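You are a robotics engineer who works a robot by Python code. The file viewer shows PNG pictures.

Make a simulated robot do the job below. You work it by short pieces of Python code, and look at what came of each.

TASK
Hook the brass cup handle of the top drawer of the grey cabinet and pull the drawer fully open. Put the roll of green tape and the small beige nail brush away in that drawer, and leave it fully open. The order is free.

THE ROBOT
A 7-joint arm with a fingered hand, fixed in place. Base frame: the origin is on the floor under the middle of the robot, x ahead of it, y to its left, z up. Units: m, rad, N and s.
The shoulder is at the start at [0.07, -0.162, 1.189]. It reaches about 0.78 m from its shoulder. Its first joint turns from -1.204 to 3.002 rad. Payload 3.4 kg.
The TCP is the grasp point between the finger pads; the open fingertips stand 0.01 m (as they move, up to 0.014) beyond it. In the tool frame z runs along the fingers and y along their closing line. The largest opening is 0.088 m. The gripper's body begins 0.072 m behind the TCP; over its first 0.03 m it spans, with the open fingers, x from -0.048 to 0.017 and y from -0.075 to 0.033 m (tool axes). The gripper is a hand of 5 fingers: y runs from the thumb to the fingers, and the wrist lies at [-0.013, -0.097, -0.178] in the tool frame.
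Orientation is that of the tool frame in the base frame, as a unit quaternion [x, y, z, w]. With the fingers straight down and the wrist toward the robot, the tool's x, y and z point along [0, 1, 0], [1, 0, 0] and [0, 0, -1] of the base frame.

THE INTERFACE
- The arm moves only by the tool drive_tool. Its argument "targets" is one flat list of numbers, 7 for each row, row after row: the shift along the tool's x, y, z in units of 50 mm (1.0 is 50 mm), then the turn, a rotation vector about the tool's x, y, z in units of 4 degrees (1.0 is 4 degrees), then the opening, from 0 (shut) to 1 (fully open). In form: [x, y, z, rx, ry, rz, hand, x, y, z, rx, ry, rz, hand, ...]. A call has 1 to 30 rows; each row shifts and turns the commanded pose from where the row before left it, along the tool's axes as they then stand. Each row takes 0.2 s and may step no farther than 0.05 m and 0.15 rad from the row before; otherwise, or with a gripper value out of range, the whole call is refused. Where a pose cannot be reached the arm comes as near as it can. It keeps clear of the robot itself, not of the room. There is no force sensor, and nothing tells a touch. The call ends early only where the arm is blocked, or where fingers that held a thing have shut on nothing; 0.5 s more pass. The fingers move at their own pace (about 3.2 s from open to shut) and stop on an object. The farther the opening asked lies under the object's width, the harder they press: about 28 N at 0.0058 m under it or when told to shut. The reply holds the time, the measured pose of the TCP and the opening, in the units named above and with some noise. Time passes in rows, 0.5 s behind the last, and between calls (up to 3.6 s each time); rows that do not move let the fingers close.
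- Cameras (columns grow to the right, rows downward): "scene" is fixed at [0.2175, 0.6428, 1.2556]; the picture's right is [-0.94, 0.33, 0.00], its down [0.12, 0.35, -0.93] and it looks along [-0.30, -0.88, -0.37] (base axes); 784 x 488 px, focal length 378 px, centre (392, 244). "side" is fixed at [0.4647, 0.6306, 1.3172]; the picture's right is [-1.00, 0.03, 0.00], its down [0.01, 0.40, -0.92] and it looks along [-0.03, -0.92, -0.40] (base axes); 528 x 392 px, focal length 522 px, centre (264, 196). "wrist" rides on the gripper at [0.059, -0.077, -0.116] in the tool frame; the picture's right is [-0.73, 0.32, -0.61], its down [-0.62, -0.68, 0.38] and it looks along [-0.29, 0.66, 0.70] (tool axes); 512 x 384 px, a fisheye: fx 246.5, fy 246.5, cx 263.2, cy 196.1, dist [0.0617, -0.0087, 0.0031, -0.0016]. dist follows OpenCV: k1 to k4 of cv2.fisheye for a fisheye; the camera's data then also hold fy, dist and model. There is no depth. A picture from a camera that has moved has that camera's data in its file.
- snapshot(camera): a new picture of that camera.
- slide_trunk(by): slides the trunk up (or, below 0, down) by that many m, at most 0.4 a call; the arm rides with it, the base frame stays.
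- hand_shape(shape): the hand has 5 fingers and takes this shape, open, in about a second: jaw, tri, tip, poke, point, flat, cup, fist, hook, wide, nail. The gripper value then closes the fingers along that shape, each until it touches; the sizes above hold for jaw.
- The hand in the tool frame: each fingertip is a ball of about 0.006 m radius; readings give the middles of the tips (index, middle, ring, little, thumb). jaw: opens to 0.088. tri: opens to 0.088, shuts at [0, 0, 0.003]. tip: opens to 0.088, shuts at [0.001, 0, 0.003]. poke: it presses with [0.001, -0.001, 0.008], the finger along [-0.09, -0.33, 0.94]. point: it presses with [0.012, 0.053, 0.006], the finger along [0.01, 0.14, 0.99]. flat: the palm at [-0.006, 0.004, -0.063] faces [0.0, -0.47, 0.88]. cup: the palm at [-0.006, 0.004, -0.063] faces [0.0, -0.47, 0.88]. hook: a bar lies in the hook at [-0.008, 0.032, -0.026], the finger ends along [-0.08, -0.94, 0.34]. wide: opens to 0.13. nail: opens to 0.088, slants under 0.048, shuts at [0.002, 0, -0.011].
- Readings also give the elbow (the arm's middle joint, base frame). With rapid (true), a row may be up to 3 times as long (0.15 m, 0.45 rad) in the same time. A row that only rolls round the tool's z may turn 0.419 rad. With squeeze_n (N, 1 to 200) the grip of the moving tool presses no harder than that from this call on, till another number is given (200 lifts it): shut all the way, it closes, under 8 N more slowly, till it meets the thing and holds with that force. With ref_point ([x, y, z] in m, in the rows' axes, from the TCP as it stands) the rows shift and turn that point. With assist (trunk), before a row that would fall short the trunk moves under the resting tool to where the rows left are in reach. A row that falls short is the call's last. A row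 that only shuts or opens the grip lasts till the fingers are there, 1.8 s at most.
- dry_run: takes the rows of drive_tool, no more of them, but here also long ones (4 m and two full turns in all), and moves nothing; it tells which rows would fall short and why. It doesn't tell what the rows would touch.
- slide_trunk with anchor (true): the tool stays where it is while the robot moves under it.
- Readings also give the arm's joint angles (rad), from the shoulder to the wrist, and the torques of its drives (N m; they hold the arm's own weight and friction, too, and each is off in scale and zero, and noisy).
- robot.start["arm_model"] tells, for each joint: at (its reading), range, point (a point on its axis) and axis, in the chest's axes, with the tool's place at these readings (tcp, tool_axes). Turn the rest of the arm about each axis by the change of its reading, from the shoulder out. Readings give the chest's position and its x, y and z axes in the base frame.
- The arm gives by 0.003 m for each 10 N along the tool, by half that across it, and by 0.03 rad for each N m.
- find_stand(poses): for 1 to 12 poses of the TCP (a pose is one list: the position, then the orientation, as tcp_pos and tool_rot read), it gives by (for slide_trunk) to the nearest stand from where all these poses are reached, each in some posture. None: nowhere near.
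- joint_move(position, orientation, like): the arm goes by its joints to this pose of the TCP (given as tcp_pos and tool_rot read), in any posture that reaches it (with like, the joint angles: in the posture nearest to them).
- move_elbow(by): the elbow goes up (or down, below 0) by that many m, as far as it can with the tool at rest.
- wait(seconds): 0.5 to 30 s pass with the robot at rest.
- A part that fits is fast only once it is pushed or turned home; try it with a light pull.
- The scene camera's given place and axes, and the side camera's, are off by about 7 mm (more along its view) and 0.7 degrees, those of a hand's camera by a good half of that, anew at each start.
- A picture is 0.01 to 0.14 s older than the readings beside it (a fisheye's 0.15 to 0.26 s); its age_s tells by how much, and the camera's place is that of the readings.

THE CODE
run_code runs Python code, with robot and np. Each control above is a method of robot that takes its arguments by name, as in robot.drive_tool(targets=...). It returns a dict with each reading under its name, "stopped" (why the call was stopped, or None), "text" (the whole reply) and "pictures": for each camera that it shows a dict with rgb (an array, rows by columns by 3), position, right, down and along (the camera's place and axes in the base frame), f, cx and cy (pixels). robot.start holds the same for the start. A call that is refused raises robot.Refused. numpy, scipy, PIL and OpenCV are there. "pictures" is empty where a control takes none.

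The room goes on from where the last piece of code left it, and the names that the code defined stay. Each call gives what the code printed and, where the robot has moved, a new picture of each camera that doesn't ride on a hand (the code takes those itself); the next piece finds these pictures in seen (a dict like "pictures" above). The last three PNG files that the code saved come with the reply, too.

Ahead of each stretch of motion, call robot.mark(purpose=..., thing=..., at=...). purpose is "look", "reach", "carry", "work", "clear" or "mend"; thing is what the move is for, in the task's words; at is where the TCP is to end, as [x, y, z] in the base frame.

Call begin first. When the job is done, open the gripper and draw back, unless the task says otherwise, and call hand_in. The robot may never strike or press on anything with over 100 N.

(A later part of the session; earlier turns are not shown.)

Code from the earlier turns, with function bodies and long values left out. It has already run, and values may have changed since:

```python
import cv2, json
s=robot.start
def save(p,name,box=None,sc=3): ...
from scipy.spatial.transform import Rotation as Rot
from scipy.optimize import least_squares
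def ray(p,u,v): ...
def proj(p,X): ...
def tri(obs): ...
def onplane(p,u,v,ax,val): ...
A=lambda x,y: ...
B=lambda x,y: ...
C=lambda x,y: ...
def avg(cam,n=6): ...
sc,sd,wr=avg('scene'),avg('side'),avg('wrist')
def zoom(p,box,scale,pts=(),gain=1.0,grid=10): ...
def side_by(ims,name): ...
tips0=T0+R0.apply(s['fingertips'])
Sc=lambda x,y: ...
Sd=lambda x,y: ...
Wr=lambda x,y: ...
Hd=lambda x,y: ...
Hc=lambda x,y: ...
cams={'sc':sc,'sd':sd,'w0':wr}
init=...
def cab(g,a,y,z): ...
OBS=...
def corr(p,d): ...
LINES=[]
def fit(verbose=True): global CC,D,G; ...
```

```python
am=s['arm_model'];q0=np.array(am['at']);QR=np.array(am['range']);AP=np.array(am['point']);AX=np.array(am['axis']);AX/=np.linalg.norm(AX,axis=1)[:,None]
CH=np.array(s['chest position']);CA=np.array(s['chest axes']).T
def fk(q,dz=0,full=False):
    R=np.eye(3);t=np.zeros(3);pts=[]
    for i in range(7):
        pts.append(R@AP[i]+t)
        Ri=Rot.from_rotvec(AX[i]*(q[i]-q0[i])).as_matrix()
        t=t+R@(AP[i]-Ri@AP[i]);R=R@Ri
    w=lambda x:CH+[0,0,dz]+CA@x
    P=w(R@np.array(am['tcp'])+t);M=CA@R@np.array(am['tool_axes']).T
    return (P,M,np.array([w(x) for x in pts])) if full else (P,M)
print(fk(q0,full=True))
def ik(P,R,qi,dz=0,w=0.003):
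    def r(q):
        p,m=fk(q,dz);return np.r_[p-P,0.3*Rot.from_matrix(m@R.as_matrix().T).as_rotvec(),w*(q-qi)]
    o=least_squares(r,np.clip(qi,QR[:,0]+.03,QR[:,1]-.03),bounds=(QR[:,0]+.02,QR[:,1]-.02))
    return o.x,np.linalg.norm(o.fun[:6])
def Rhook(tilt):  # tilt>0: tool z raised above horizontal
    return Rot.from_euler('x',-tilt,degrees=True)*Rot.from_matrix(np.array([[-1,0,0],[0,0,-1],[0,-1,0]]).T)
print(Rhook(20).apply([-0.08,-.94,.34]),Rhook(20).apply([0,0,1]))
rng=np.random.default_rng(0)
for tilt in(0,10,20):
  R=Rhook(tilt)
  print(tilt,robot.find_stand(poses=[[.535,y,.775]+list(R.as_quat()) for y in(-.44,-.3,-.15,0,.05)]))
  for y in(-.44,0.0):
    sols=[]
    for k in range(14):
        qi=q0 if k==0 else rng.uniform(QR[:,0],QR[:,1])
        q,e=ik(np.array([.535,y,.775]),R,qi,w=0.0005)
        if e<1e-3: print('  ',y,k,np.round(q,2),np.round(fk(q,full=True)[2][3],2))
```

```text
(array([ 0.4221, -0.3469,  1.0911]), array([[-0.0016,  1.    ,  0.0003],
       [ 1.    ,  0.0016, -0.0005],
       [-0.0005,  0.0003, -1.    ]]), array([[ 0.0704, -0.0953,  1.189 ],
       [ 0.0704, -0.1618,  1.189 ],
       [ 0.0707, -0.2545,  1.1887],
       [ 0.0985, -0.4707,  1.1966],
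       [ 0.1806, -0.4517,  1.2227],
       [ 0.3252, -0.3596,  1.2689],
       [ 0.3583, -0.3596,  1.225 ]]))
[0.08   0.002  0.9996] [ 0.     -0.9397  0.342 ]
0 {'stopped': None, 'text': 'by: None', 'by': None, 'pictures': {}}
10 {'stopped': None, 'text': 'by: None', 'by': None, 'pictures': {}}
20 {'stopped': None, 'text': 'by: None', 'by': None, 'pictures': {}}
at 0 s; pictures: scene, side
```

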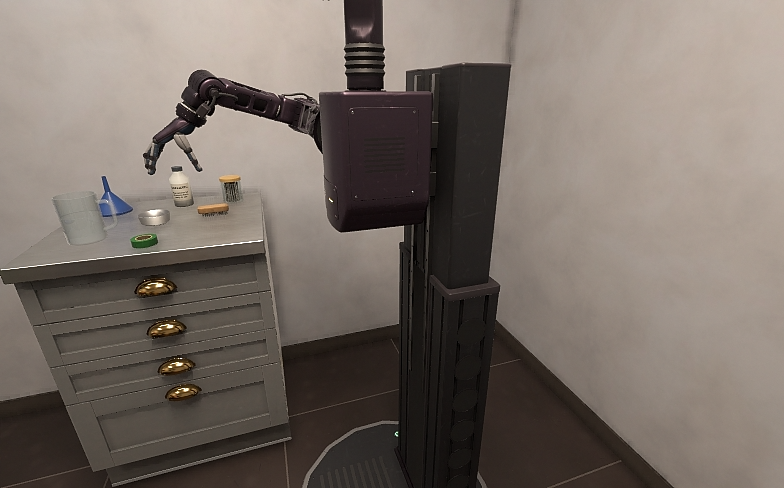

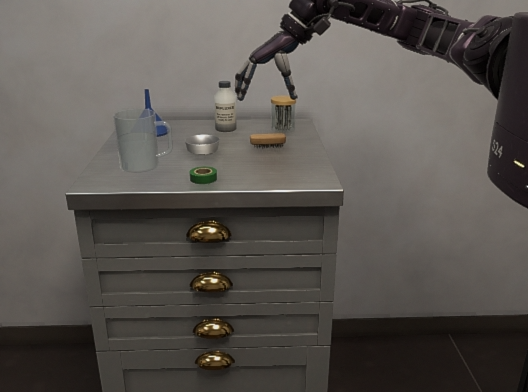

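```python
import time
def skew(a):return np.array([[0,-a[2],a[1]],[a[2],0,-a[0]],[-a[1],a[0],0]])
KK=[skew(a) for a in AX];KK2=[k@k for k in KK];TA=np.array(am['tool_axes']).T;TC=np.array(am['tcp'])
def fk(q,dz=0,full=False):
    R=np.eye(3);t=np.zeros(3);pts=[];axs=[]
    for i in range(7):
        pts.append(R@AP[i]+t);axs.append(R@AX[i]);a=q[i]-q0[i]
        Ri=np.eye(3)+np.sin(a)*KK[i]+(1-np.cos(a))*KK2[i]
        t=t+R@(AP[i]-Ri@AP[i]);R=R@Ri
    o=CH+[0,0,dz]
    P=o+CA@(R@TC+t);M=CA@R@TA
    return (P,M,o+np.array(pts)@CA.T,np.array(axs)@CA.T) if full else (P,M)
def ik(P,R,qi,dz=0,n=60,mg=.03):
    q=np.clip(qi,QR[:,0]+mg,QR[:,1]-mg);Rm=R.as_matrix()
    for it in range(n):
        p,m,pts,ax=fk(q,dz,True)
        e=np.r_[P-p,.3*cv2.Rodrigues(Rm@m.T)[0].ravel()]
        if np.linalg.norm(e)<2e-4:break
        J=np.r_[np.cross(ax,p-pts).T,.3*ax.T]
        for k in range(3):
            dq=J.T@np.linalg.solve(J@J.T+1e-4*np.eye(6),e)
            bad=((q>=QR[:,1]-mg-1e-9)&(dq>0))|((q<=QR[:,0]+mg+1e-9)&(dq<0))
            if not bad.any():break
            J[:,bad]=0
        dq*=min(1,.35/(np.abs(dq).max()+1e-9))
        q=np.clip(q+dq,QR[:,0]+mg,QR[:,1]-mg)
    return q,np.linalg.norm(e)
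def Rh(yaw,tilt,roll=0):
    # yaw>0: tool z swings toward +x (wrist toward robot); roll about world y, >0: wrist side leans to robot
    return Rot.from_euler('z',yaw,degrees=True)*Rot.from_euler('y',-roll,degrees=True)*Rhook(tilt)
tipH=np.array([-.01,.02,-.01])
seeds=[q0,np.array([1.3,.3,0,.8,-1.5,1,-1.5]),np.array([1.3,.3,-1.5,.8,0,1,-1.5]),np.array([1.8,.1,-2.3,.8,0.5,1,-.5])]
def reach(P,R,dz):
    for qi in seeds:
        q,e=ik(P,R,qi,dz,40)
        if e<1e-3:return q
t0=time.time()
for roll in(0,15):
 for tilt in(-15,0,15):
  for yaw in(0,15,30,45):
    R=Rh(yaw,tilt,roll);out=[]
    for dz in(-.3,-.2,-.1,-.05,0,.05):
        out.append(''.join('#' if reach(np.array([.55,y,.76])-R.apply(tipH),R,dz) is not None else '.' for y in(-.43,-.33,-.23,-.18,-.13,-.08,-.03)))
    print(roll,tilt,yaw,' '.join(out))
print(time.time()-t0)
```

```text
0 -15 0 ....... ###.... #####.. #####.. ####... .......
0 -15 15 #####.. ######. ####### ####### ######. ####...
0 -15 30 ####### ####### ####### ####### ####### ######.
0 -15 45 ####### ####### ####### ####### ####### #######
0 0 0 #...... #...... ##..... ###.... ....... .......
0 0 15 ....... #...... ##..... ###.... #####.. .#.....
0 0 30 #..###. ##..... ####... #####.. ######. #####..
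0 0 45 ####### ####### ####### ####### ####### #######
0 15 0 ....... ##..... ##..... .#..... ....... .......
0 15 15 .#..... .#..... ###.... ###.... ##..... .......
0 15 30 #...... ###.... #####.. #####.. #####.. ###....
0 15 45 #...... #####.. ######. ####### ####### #####..
15 -15 0 ######. ####### ####### ####### ######. #####..
15 -15 15 ####### ####### ####### ####### ####### ######.
15 -15 30 ####### ####### ####### ####### ####### #######
15 -15 45 ####### ####### ####### ####### ####### #######
15 0 0 #...... ##..... ##..... ###.... ####... .......
15 0 15 #...... #...... ###.... ####... ######. ####...
15 0 30 ####### ####### ######. ####### ####### ######.
15 0 45 ####### ####### ####### ####### ####### #######
15 15 0 ##..... ##..... ##..... ###.... ....... .......
15 15 15 .#..... ###.... ###.... ####... ####... .......
15 15 30 #.#.... ####... #####.. ######. ######. ####...
15 15 45 #..#... ######. ####### ####### ####### ######.
18.953721284866333
at 0 s; pictures: none, as the robot has not moved
```

```python
robot.mark(purpose='reach',thing='brass cup handle of the top drawer',at=[0.545,-0.44,0.765])
r=robot.hand_shape(shape='hook');print(r['text'])
def tipsW(r):return np.array(r['tcp_pos'])+Rot.from_quat(r['tool_rot']).apply(r['fingertips'])
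sd1,sc1,w1=avg('side'),avg('scene'),avg('wrist',3)
side_by([zoom(sc1,(130,110,210,180),9,proj(corr(sc1,D['sc']),tipsW(r)),1.3),zoom(sd1,(225,35,305,105),9,proj(corr(sd1,D['sd']),tipsW(r)),1.3)],'a.png')
zoom(w1,(100,120,420,384),4,proj(w1,tipsW(r)),1.3).save('b.png')
r1=r
```

```text
time_s: 1.6
tcp_pos: [0.4225, -0.35, 1.0902]
tool_rot: [0.707, 0.708, 0.001, -0.003]
width: 0.0403
shape: hook
fingertips: [[0.0063, 0.0272, -0.0135], [-0.009, 0.0322, -0.0081], [-0.0238, 0.0286, -0.0111], [-0.0406, 0.0202, -0.0224], [0.0408, 0.0407, -0.0358]]
joint angles: [0.724, 1.567, -0.421, 2.114, -1.754, 1.281, -2.573]
joint torques: [4.66, 7.78, 5.15, -0.61, 0.0, -0.43, 0.06]
elbow: [0.0993, -0.4696, 1.1938]
trunk travel left (down, up): [-0.675, 0.265]
chest position: [0.0005, -0.0029, 1.189]
chest axes: [[1.0, 0.0, -0.0001], [0.0, 1.0, 0.0024], [0.0001, -0.0024, 1.0]]
at 2 s; pictures: scene, side, a.png, b.png
```

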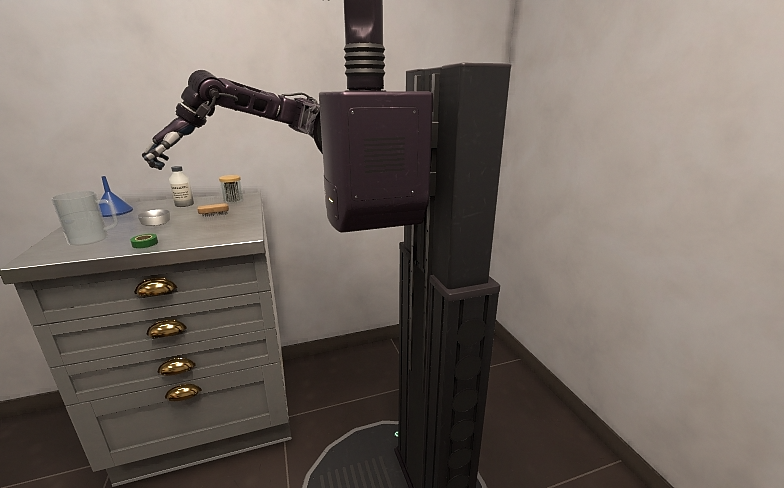

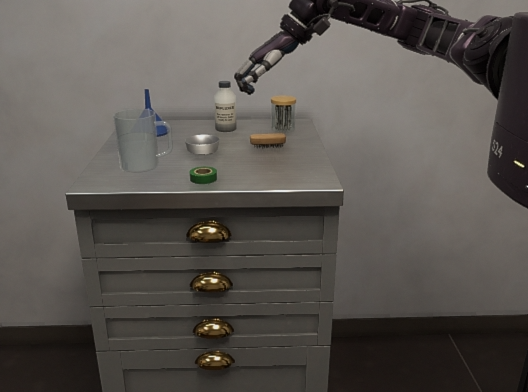

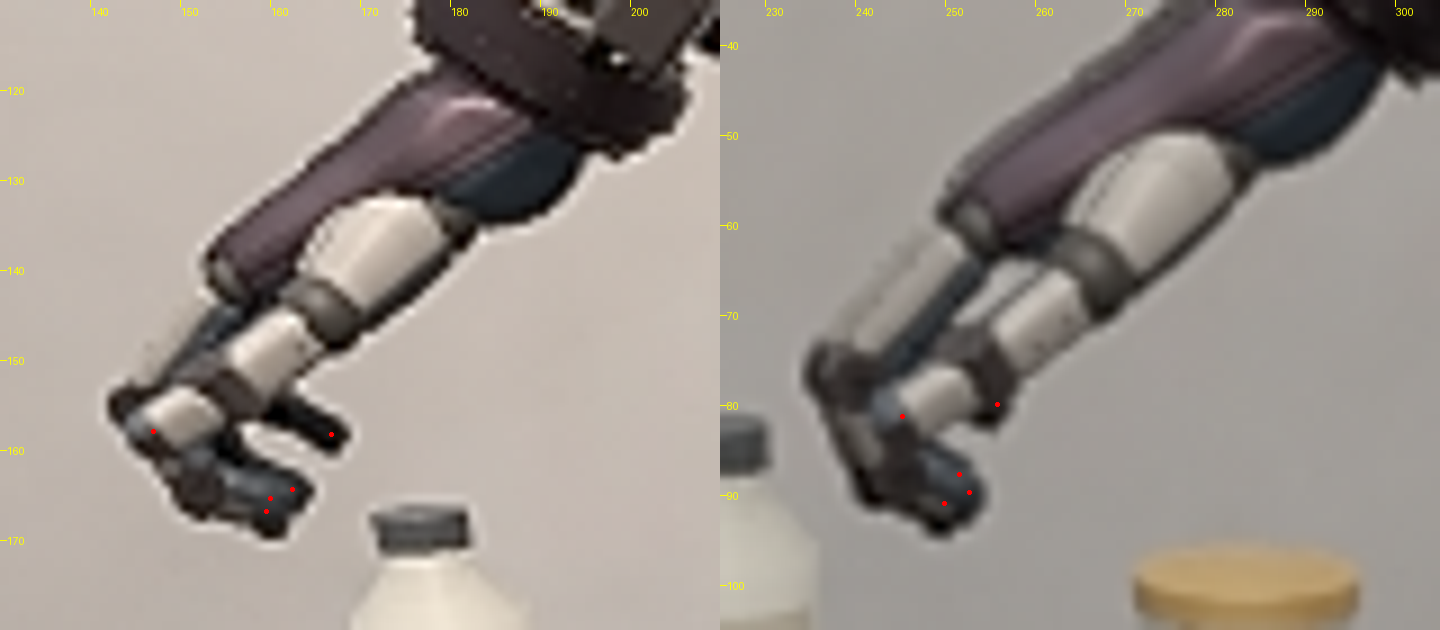

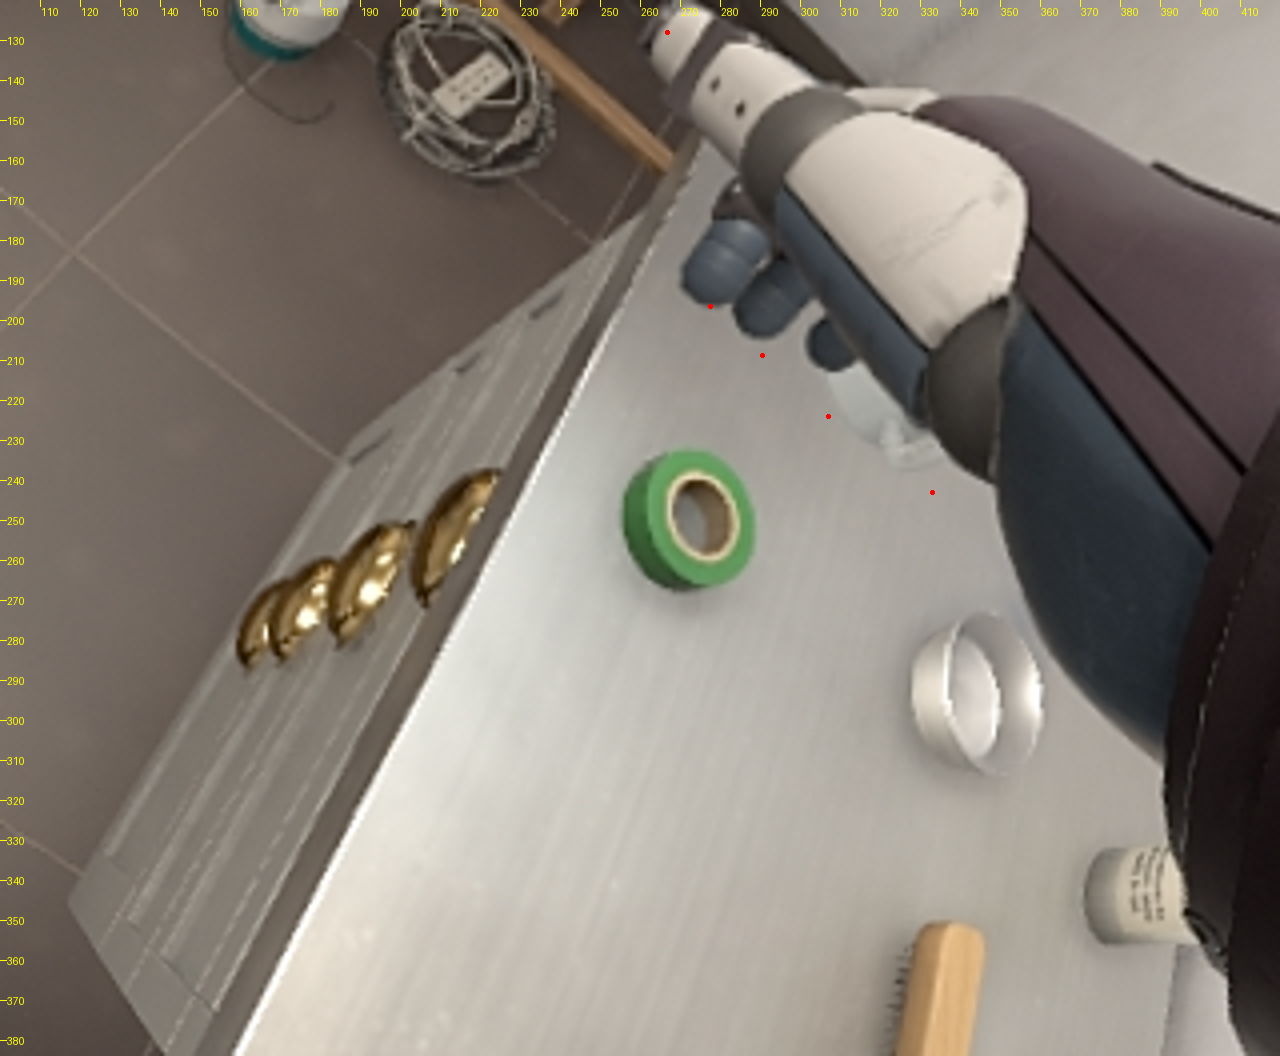

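```python
x=robot.snapshot(camera='wrist');print({k:v for k,v in x.items() if k!='pictures'},x['pictures']['wrist']['age_s'])
sd1,sc1,w1=avg('side'),avg('scene'),avg('wrist',3)
side_by([zoom(sc1,(130,110,210,180),9,proj(corr(sc1,D['sc']),tipsW(r)),1.3),zoom(sd1,(225,35,305,105),9,proj(corr(sd1,D['sd']),tipsW(r)),1.3)],'a.png')
zoom(w1,(200,100,420,300),5,list(proj(w1,tipsW(r)))+list(proj(corr(w1,D['w']),tipsW(r))),1.3).save('b.png')
```

```text
{'stopped': None, 'text': 'taken', 'taken': ''} 0.231
at 2 s; pictures: a.png, b.png
```

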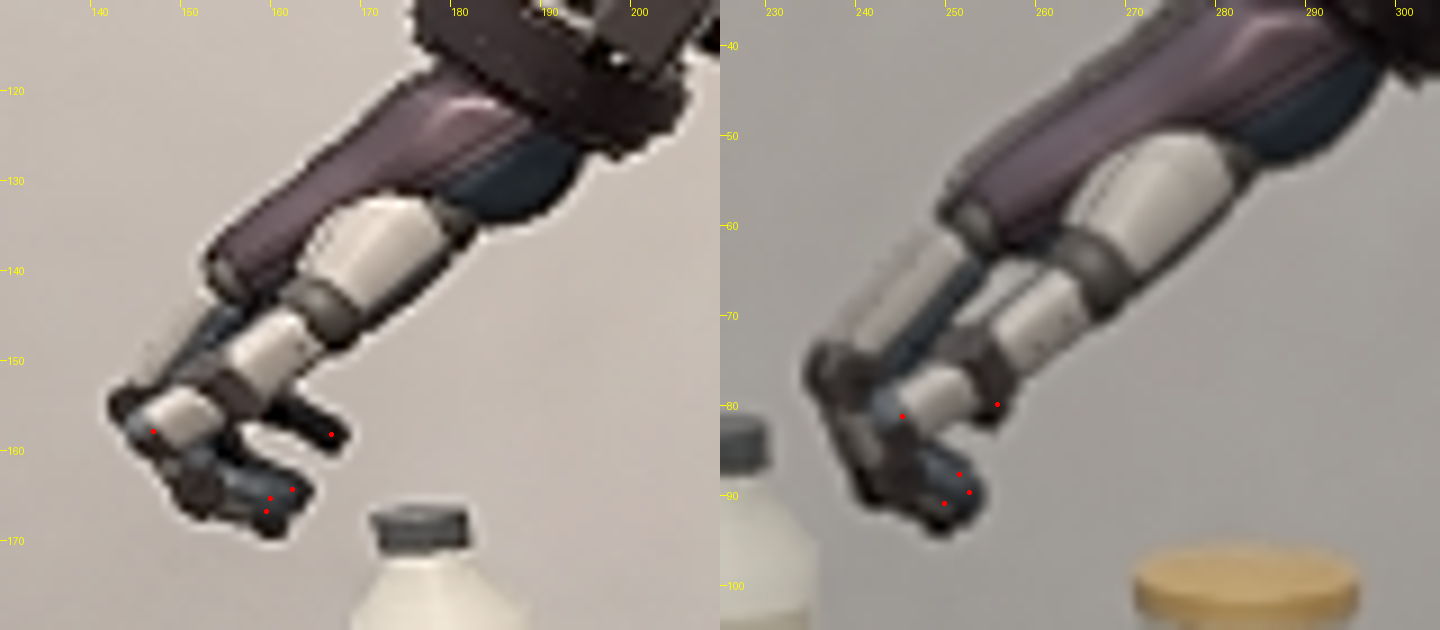

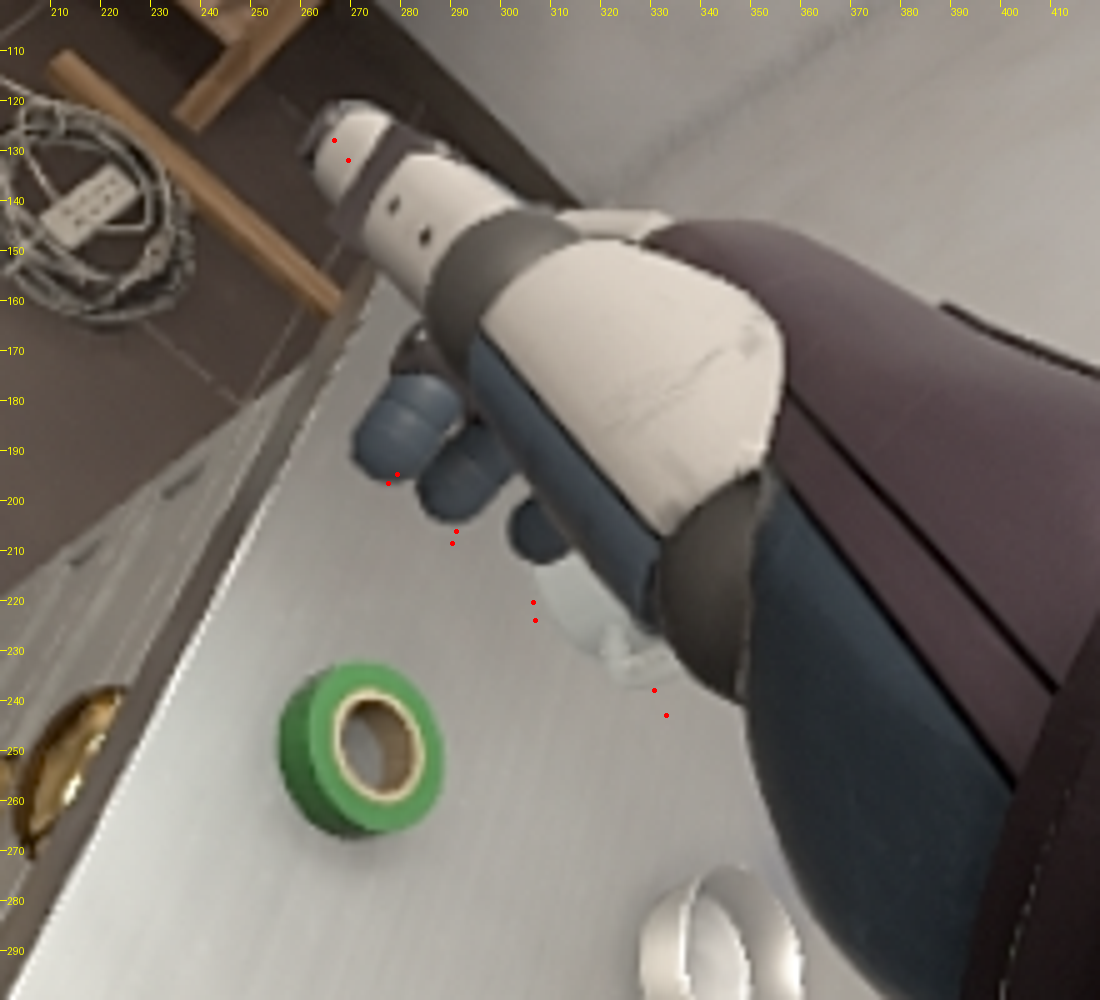

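```python
tipH=np.array([-.009,.032,-.008])
def allsol(P,R,dz,n=40):
    out=[]
    for k in range(n):
        q,e=ik(P,R,rng.uniform(QR[:,0],QR[:,1]),dz,60)
        if e<1e-3 and all(np.abs(q-o).max()>.4 for o in out):out.append(q)
    return out
R=Rh(20,0,0)
for y in(-.44,-.15):
  for q in allsol(np.array([.555,y,.76])-R.apply(tipH),R,-.04,60):print(y,np.round(q,2),np.round(fk(q,-.04,True)[2][3],2))
for yaw,tilt,roll in[(20,10,0),(20,0,0),(20,0,10),(20,-10,0),(20,-10,10),(25,0,5),(25,-5,5)]:
    R=Rh(yaw,tilt,roll);o=[]
    for ye in(-.25,-.2,-.15,-.1,-.05,0):
        o.append(robot.find_stand(poses=[list(np.array([.555,y,.76])-R.apply(tipH))+list(R.as_quat()) for y in np.linspace(-.44,ye,4)])['by'])
    print(yaw,tilt,roll,o)
```

```text
-0.44 [ 0.51  0.32 -0.1   1.1  -0.55 -1.27 -1.85] [ 0.24 -0.26  0.91]
-0.44 [ 1.13  0.72 -1.77  1.1  -2.64  1.29  2.11] [ 0.29 -0.35  1.04]
-0.44 [ 1.36 -0.15  2.29  1.1  -0.6   0.22  2.18] [ 0.37 -0.14  1.07]
-0.44 [ 0.71 -0.16  0.89  1.1   1.87  0.78  0.86] [ 0.29 -0.13  0.93]
-0.44 [0.52 0.18 0.15 1.1  2.4  1.18 1.15] [ 0.24 -0.22  0.9 ]
-0.44 [ 0.92  0.72 -1.34  1.1   0.27 -1.36 -1.21] [ 0.27 -0.35  1.  ]
-0.44 [ 1.06 -0.27  1.64  1.1  -1.93 -0.36 -2.26] [ 0.34 -0.11  1.  ]
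-0.44 [ 1.18  0.71 -1.88  1.1   0.56 -1.27 -0.99] [ 0.3  -0.34  1.05]
-0.44 [ 1.24 -0.23  2.02  1.1  -2.77 -0.2  -1.72] [ 0.36 -0.12  1.04]
-0.44 [ 1.45 -0.05  2.54  1.1   1.98 -0.34 -0.61] [ 0.37 -0.16  1.09]
-0.44 [ 1.32 -0.18  2.2   1.1   2.83 -0.2  -1.18] [ 0.36 -0.13  1.06]
-0.44 [ 1.4   0.6  -2.39  1.1  -2.3   1.11  2.35] [ 0.33 -0.32  1.08]
-0.44 [ 1.45 -0.05  2.54  1.1  -1.17  0.34  2.53] [ 0.37 -0.16  1.09]
-0.44 [ 1.28 -0.2   2.11  1.1   0.02  0.19  1.7 ] [ 0.36 -0.12  1.05]
-0.44 [ 1.43  0.57 -2.5   1.1   0.9  -1.07 -0.75] [ 0.33 -0.31  1.09]
-0.44 [ 1.37 -0.14  2.33  1.1   2.42 -0.24 -0.87] [ 0.37 -0.14  1.07]
-0.44 [ 1.09 -0.27  1.71  1.1   1.11  0.33  0.93] [ 0.34 -0.11  1.01]
-0.44 [ 0.54  0.43 -0.31  1.1   2.75  1.33  1.41] [ 0.24 -0.28  0.92]
20 10 0 [None, None, None, None, None, None]
20 0 0 [-0.2, -0.2, -0.1, None, None, None]
20 0 10 [-0.2, -0.2, -0.2, -0.3, -0.3, None]
20 -10 0 [-0.2, -0.2, -0.3, -0.2, -0.3, None]
20 -10 10 [-0.2, -0.2, -0.2, -0.2, -0.2, -0.2]
25 0 5 [-0.2, -0.2, -0.2, -0.3, -0.3, None]
25 -5 5 [-0.2, -0.2, -0.2, -0.2, -0.2, -0.2]
at 2 s; pictures: scene, side
```

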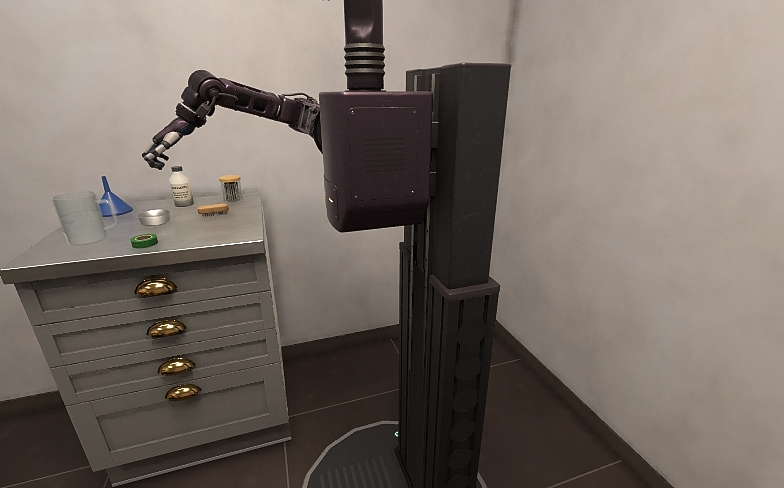

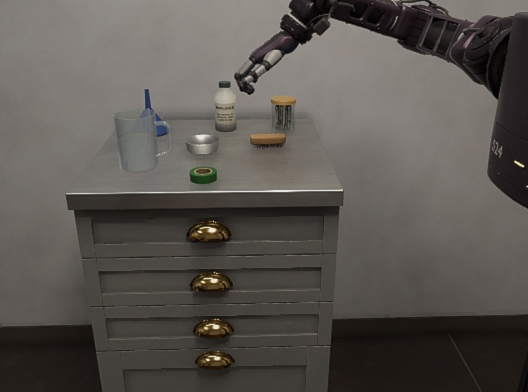

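```python
def ikn(P,R,qi,dz,q3=None):
    # IK that keeps away from the limits
    Rm=R.as_matrix()
    def r(q):
        p,m=fk(q,dz)
        lim=np.maximum(0,np.maximum(q-(QR[:,1]-.25),(QR[:,0]+.25)-q))
        return np.r_[p-P,.3*cv2.Rodrigues(m@Rm.T)[0].ravel(),.002*(q-qi),.006*lim]
    o=least_squares(r,np.clip(qi,QR[:,0]+.04,QR[:,1]-.04),bounds=(QR[:,0]+.03,QR[:,1]-.03),max_nfev=40)
    return o.x,np.linalg.norm(o.fun[:6])
fam=dict(up=np.array([1.43,.57,-2.4,1.1,.9,-1.07,-.75]),low=np.array([.51,.32,-.1,1.1,-.55,-1.27,-1.85]),left=np.array([1.24,-.23,2.02,1.1,-2.5,-.3,-1.9]))
for ori in[(20,0,0),(20,-5,5),(20,-10,5)]:
  R=Rh(*ori)
  for n,qs in fam.items():
    for dz in(0,-.06,-.12,-.2):
        q=qs;last=None;mz=9
        for y in np.arange(-.44,.05,.02):
            q2,e=ikn(np.array([.555,y,.76])-R.apply(tipH),R,q,dz)
            if e>1e-3:break
            q=q2;last=y;mz=min(mz,fk(q,dz,True)[2][3][2])
        print(ori,n,dz,last and round(last+.44,2),np.round(q,2),round(mz,2))
```

```text
(20, 0, 0) up 0 0.34 [ 1.12 -0.3  -2.54  0.39  1.33 -1.38 -0.83] 1.04
(20, 0, 0) up -0.06 0.24 [ 1.5   0.06 -2.52  1.17  1.25 -1.38 -0.56] 1.07
(20, 0, 0) up -0.12 0.18 [ 1.69  0.25 -2.53  1.42  1.2  -1.38 -0.58] 1.06
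(20, 0, 0) up -0.2 0.08 [ 1.91  0.56 -2.53  1.58  1.09 -1.38 -0.78] 1.03
(20, 0, 0) low 0 0.3 [ 0.62 -0.37  0.05  0.7  -1.29 -1.37 -1.45] 0.93
(20, 0, 0) low -0.06 0.24 [ 0.52 -0.37  0.15  1.17 -1.28 -1.36 -1.85] 0.87
(20, 0, 0) low -0.12 0.18 [ 0.55 -0.36  0.27  1.42 -1.24 -1.35 -2.16] 0.82
(20, 0, 0) low -0.2 0.12 [ 0.71 -0.37  0.45  1.59 -1.23 -1.34 -2.49] 0.77
(20, 0, 0) left 0 0.08 [ 1.1  -0.37  1.89  1.02 -2.8  -0.36 -1.47] 1.03
(20, 0, 0) left -0.06 0.04 [ 1.28 -0.36  1.99  1.24 -2.62 -0.22 -1.83] 1.03
(20, 0, 0) left -0.12 0.02 [ 1.49 -0.34  2.11  1.38 -2.62 -0.15 -2.02] 1.03
(20, 0, 0) left -0.2 0.02 [ 1.73 -0.36  2.19  1.53 -2.63 -0.16 -2.2 ] 1.02
(20, -5, 5) up 0 0.38 [ 1.16 -0.3  -2.37  0.49  1.21 -1.38 -0.72] 1.05
(20, -5, 5) up -0.06 0.38 [ 1.46 -0.26 -2.53  0.89  1.47 -1.38 -0.57] 1.07
(20, -5, 5) up -0.12 0.36 [ 1.68 -0.19 -2.52  1.17  1.53 -1.38 -0.51] 1.07
(20, -5, 5) up -0.2 0.36 [ 1.92 -0.18 -2.53  1.31  1.68 -1.38 -0.56] 1.03
(20, -5, 5) low 0 0.32 [ 0.56 -0.37 -0.02  0.85 -1.15 -1.37 -1.48] 0.92
(20, -5, 5) low -0.06 0.24 [ 0.48 -0.36  0.15  1.29 -1.14 -1.35 -1.9 ] 0.87
(20, -5, 5) low -0.12 0.18 [ 0.55 -0.37  0.3   1.51 -1.12 -1.35 -2.2 ] 0.83
(20, -5, 5) low -0.2 0.12 [ 0.73 -0.37  0.49  1.64 -1.12 -1.37 -2.53] 0.78
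(20, -5, 5) left 0 0.08 [ 1.19 -0.37  2.01  1.13 -2.62 -0.21 -1.69] 1.06
(20, -5, 5) left -0.06 0.06 [ 1.42 -0.35  2.18  1.33 -2.62 -0.11 -1.9 ] 1.07
(20, -5, 5) left -0.12 0.06 [ 1.62 -0.37  2.28  1.49 -2.62 -0.08 -2.05] 1.06
(20, -5, 5) left -0.2 0.06 [ 1.87 -0.37  2.35  1.61 -2.76 -0.12 -2.07] 1.05
(20, -10, 5) up 0 0.4 [ 1.18 -0.3  -2.34  0.51  1.27 -1.35 -0.74] 1.06
(20, -10, 5) up -0.06 0.42 [ 1.42 -0.31 -2.46  0.78  1.49 -1.38 -0.65] 1.07
(20, -10, 5) up -0.12 0.44 [ 1.63 -0.37 -2.53  0.89  1.71 -1.38 -0.65] 1.06
(20, -10, 5) up -0.2 0.42 [ 1.89 -0.3  -2.5   1.14  1.81 -1.38 -0.65] 1.04
(20, -10, 5) low 0 0.32 [ 0.55 -0.37  0.01  0.94 -1.07 -1.37 -1.58] 0.93
(20, -10, 5) low -0.06 0.24 [ 0.51 -0.37  0.2   1.33 -1.07 -1.37 -1.98] 0.88
(20, -10, 5) low -0.12 0.16 [ 0.61 -0.37  0.43  1.53 -1.06 -1.35 -2.33] 0.83
(20, -10, 5) low -0.2 0.1 [ 0.83 -0.37  0.64  1.63 -1.1  -1.37 -2.65] 0.8
(20, -10, 5) left 0 0.1 [ 1.29 -0.36  2.17  1.17 -2.62 -0.19 -1.8 ] 1.09
(20, -10, 5) left -0.06 0.08 [ 1.51 -0.33  2.31  1.36 -2.61 -0.11 -2.  ] 1.09
(20, -10, 5) left -0.12 0.08 [ 1.7  -0.35  2.37  1.5  -2.53 -0.12 -2.19] 1.09
(20, -10, 5) left -0.2 0.08 [ 1.92 -0.37  2.39  1.61 -2.56 -0.19 -2.3 ] 1.07
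at 2 s; pictures: none, as the robot has not moved
```

```python
dz=-.05
Rk=Rh(18,-5,3)
Ppre=np.array([.555,-.33,.75])-Rk.apply(tipH)
qpre,e=ikn(Ppre,Rk,fam['up'],dz);print(Ppre,qpre,e)
qa=np.array(r1['joint angles'])
for t in np.linspace(0,1,11):
    P,M,pts,_=fk(qa+(qpre-qa)*t,dz,True)
    print(round(t,1),np.round(P,3),'tip',np.round(P+M@[0,.06,-.03],3),'elb',np.round(pts[3],3),'wr',np.round(pts[5],3))
c=CC
print('brush',tri([(c['sd'],55+862/4.4,100+157/4.4),(c['sc'],793/4,170+150/4),(c['w0'],100+958/4,120+926/4)]))
for u,v in[(862,157),(1012,155)]:print(onplane(c['sd'],55+u/4.4,100+v/4.4,2,.904))
print(onplane(c['sd'],55+940/4.4,100+212/4.4,2,.87))
```

```text
[ 0.5482 -0.3435  0.7807] [ 1.4442  0.4609 -2.3616  1.2412  0.957  -1.2543 -0.646 ] 1.9221115515206935e-05
0.0 [ 0.422 -0.347  1.04 ] tip [ 0.482 -0.347  1.07 ] elb [ 0.098 -0.471  1.147] wr [ 0.326 -0.36   1.218]
0.1 [ 0.445 -0.261  1.019] tip [ 0.506 -0.278  1.038] elb [ 0.124 -0.467  1.12 ] wr [ 0.359 -0.362  1.172]
0.2 [ 0.472 -0.195  1.026] tip [ 0.532 -0.225  1.023] elb [ 0.151 -0.458  1.096] wr [ 0.389 -0.352  1.124]
0.3 [ 0.514 -0.158  1.037] tip [ 0.563 -0.19   1.005] elb [ 0.18  -0.446  1.078] wr [ 0.416 -0.331  1.078]
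0.4 [ 0.566 -0.146  1.026] tip [ 0.595 -0.17   0.971] elb [ 0.209 -0.429  1.064] wr [ 0.438 -0.304  1.034]
0.5 [ 0.616 -0.152  0.984] tip [ 0.621 -0.16   0.917] elb [ 0.238 -0.409  1.056] wr [ 0.454 -0.273  0.995]
0.6 [ 0.649 -0.169  0.915] tip [ 0.632 -0.161  0.851] elb [ 0.266 -0.387  1.053] wr [ 0.465 -0.243  0.96 ]
0.7 [ 0.653 -0.199  0.84 ] tip [ 0.625 -0.177  0.784] elb [ 0.291 -0.362  1.054] wr [ 0.473 -0.218  0.932]
0.8 [ 0.632 -0.243  0.783] tip [ 0.603 -0.21   0.733] elb [ 0.314 -0.336  1.06 ] wr [ 0.481 -0.198  0.91 ]
0.9 [ 0.593 -0.296  0.761] tip [ 0.572 -0.257  0.71 ] elb [ 0.334 -0.309  1.07 ] wr [ 0.49  -0.186  0.897]
1.0 [ 0.548 -0.344  0.781] tip [ 0.54  -0.309  0.724] elb [ 0.351 -0.281  1.083] wr [ 0.503 -0.181  0.893]
brush (array([ 0.4479, -0.6938,  0.9071]), [array([0.7, 0.3]), array([-0.1,  0.1]), array([ 0.7, -0.6])])
[ 0.4496 -0.7066  0.904 ]
[ 0.3593 -0.7078  0.904 ]
[ 0.4027 -0.7031  0.87  ]
at 2 s; pictures: none, as the robot has not moved
```

```python
robot.mark(purpose='reach',thing='brass cup handle of the top drawer',at=[0.55,-0.45,0.79])
r=robot.slide_trunk(by=-0.05);print(r['text'])
Ppre=np.array([.555,-.31,.745])-Rk.apply(tipH)
qpre,e=ikn(Ppre,Rk,fam['up'],dz)
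try:
    r=robot.joint_move(position=list(Ppre),orientation=list(Rk.as_quat()),like=list(qpre));print(r['text'])
    r2=r;sd2,sc2,w2=avg('side'),avg('scene'),avg('wrist',3)
    zoom(w2,(0,0,512,384),2.5,proj(w2,tipsW(r)),1.3,20).save('b.png')
except robot.Refused as e:print(e)
```

```text
time_s: 2.8
tcp_pos: [0.4217, -0.3496, 1.0412]
tool_rot: [0.707, 0.708, 0.001, -0.002]
width: 0.04
shape: hook
fingertips: [[0.0063, 0.0272, -0.0135], [-0.0086, 0.031, -0.0081], [-0.0242, 0.0264, -0.0132], [-0.039, 0.0183, -0.0254], [0.0413, 0.0418, -0.0354]]
joint angles: [0.726, 1.566, -0.417, 2.112, -1.754, 1.283, -2.573]
joint torques: [4.21, 7.91, 4.84, -0.34, -0.12, -0.52, 0.11]
elbow: [0.0999, -0.4696, 1.1484]
trunk travel left (down, up): [-0.625, 0.315]
chest position: [0.0005, -0.002, 1.139]
chest axes: [[1.0, 0.0, 0.0], [0.0, 1.0, 0.0023], [0.0, -0.0023, 1.0]]
time_s: 6.8
tcp_pos: [0.5483, -0.3223, 0.7764]
tool_rot: [-0.099, 0.732, -0.663, 0.123]
width: 0.04
shape: hook
fingertips: [[0.0063, 0.0272, -0.0135], [-0.0086, 0.031, -0.0081], [-0.0242, 0.0264, -0.0132], [-0.039, 0.0183, -0.0254], [0.0413, 0.0418, -0.0354]]
joint angles: [1.445, 0.398, -2.391, 1.227, 1.004, -1.26, -0.614]
joint torques: [12.87, 0.91, 2.73, -1.38, -0.09, -0.43, 0.0]
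elbow: [0.3578, -0.2679, 1.08]
trunk travel left (down, up): [-0.625, 0.315]
chest position: [0.0004, -0.0009, 1.1394]
chest axes: [[1.0, 0.0, -0.0011], [0.0, 1.0, 0.0015], [0.0011, -0.0015, 1.0]]
at 7 s; pictures: scene, side, b.png
```

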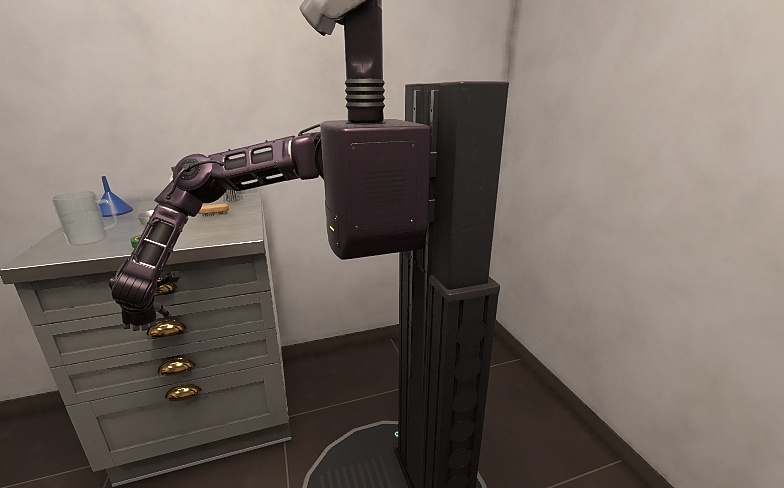

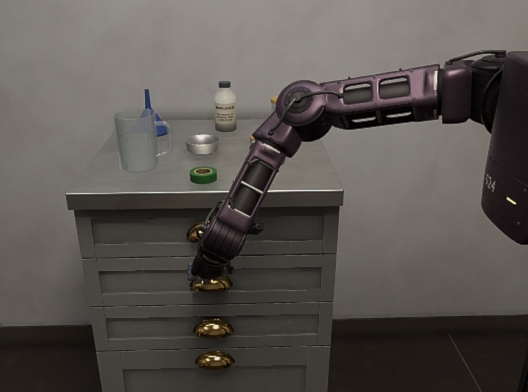

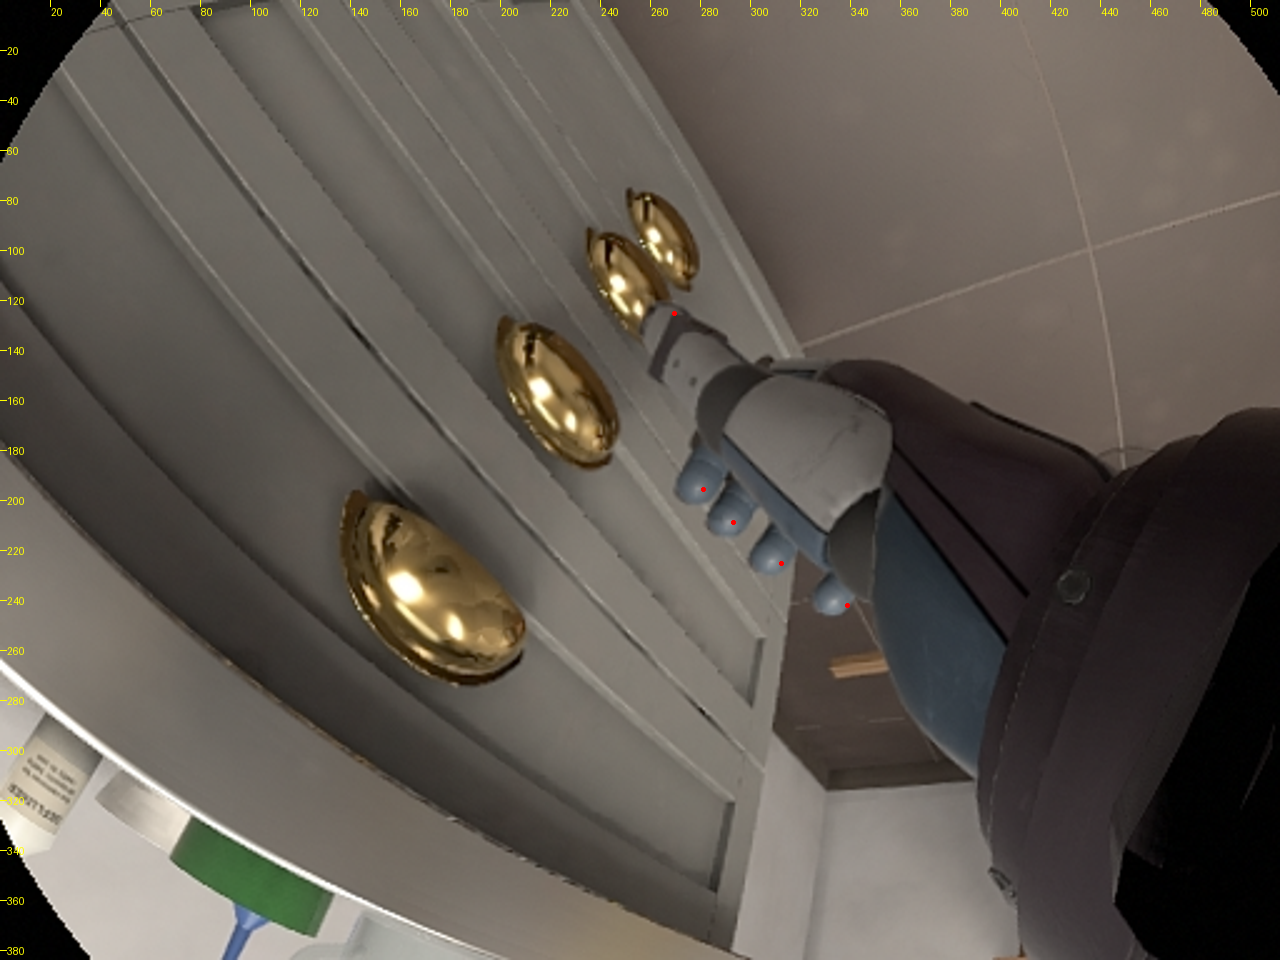

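```python
def cabpts(g):
    pts=[]
    for a in np.linspace(-g['W'],g['W'],41):
        for z in('z1','z2','z3','z4'):pts.append(cab(g,a,g['yf'],g[z]))
        for z in('zt','zb'):pts.append(cab(g,a,g['yt'],g[z]))
    for z in np.linspace(.15,.83,30):pts+=[cab(g,g['W'],g['yf'],z),cab(g,-g['W'],g['yf'],z)]
    for h in('h1','h2'):
        for sg in(1,-1):pts.append(cab(g,sg*g['hw'],g['yh'],g[h]))
    return np.array(pts)
w2=avg('wrist',4)
cw=corr(w2,D['w'])
zoom(w2,(0,0,512,384),2.5,list(proj(cw,cabpts(G)))+list(proj(cw,tipsW(r2))),1.3,20).save('a.png')
zoom(w2,(120,100,360,300),5.5,(),1.4,10).save('b.png')
side_by([zoom(sc2,(105,270,185,340),9,proj(corr(sc2,D['sc']),tipsW(r2)),1.8),zoom(sd2,(175,230,255,300),9,proj(corr(sd2,D['sd']),tipsW(r2)),1.8)],'c.png')
print(w2['position'])
```

```text
[ 0.4559 -0.2408  0.8604]
at 7 s; pictures: a.png, b.png, c.png
```

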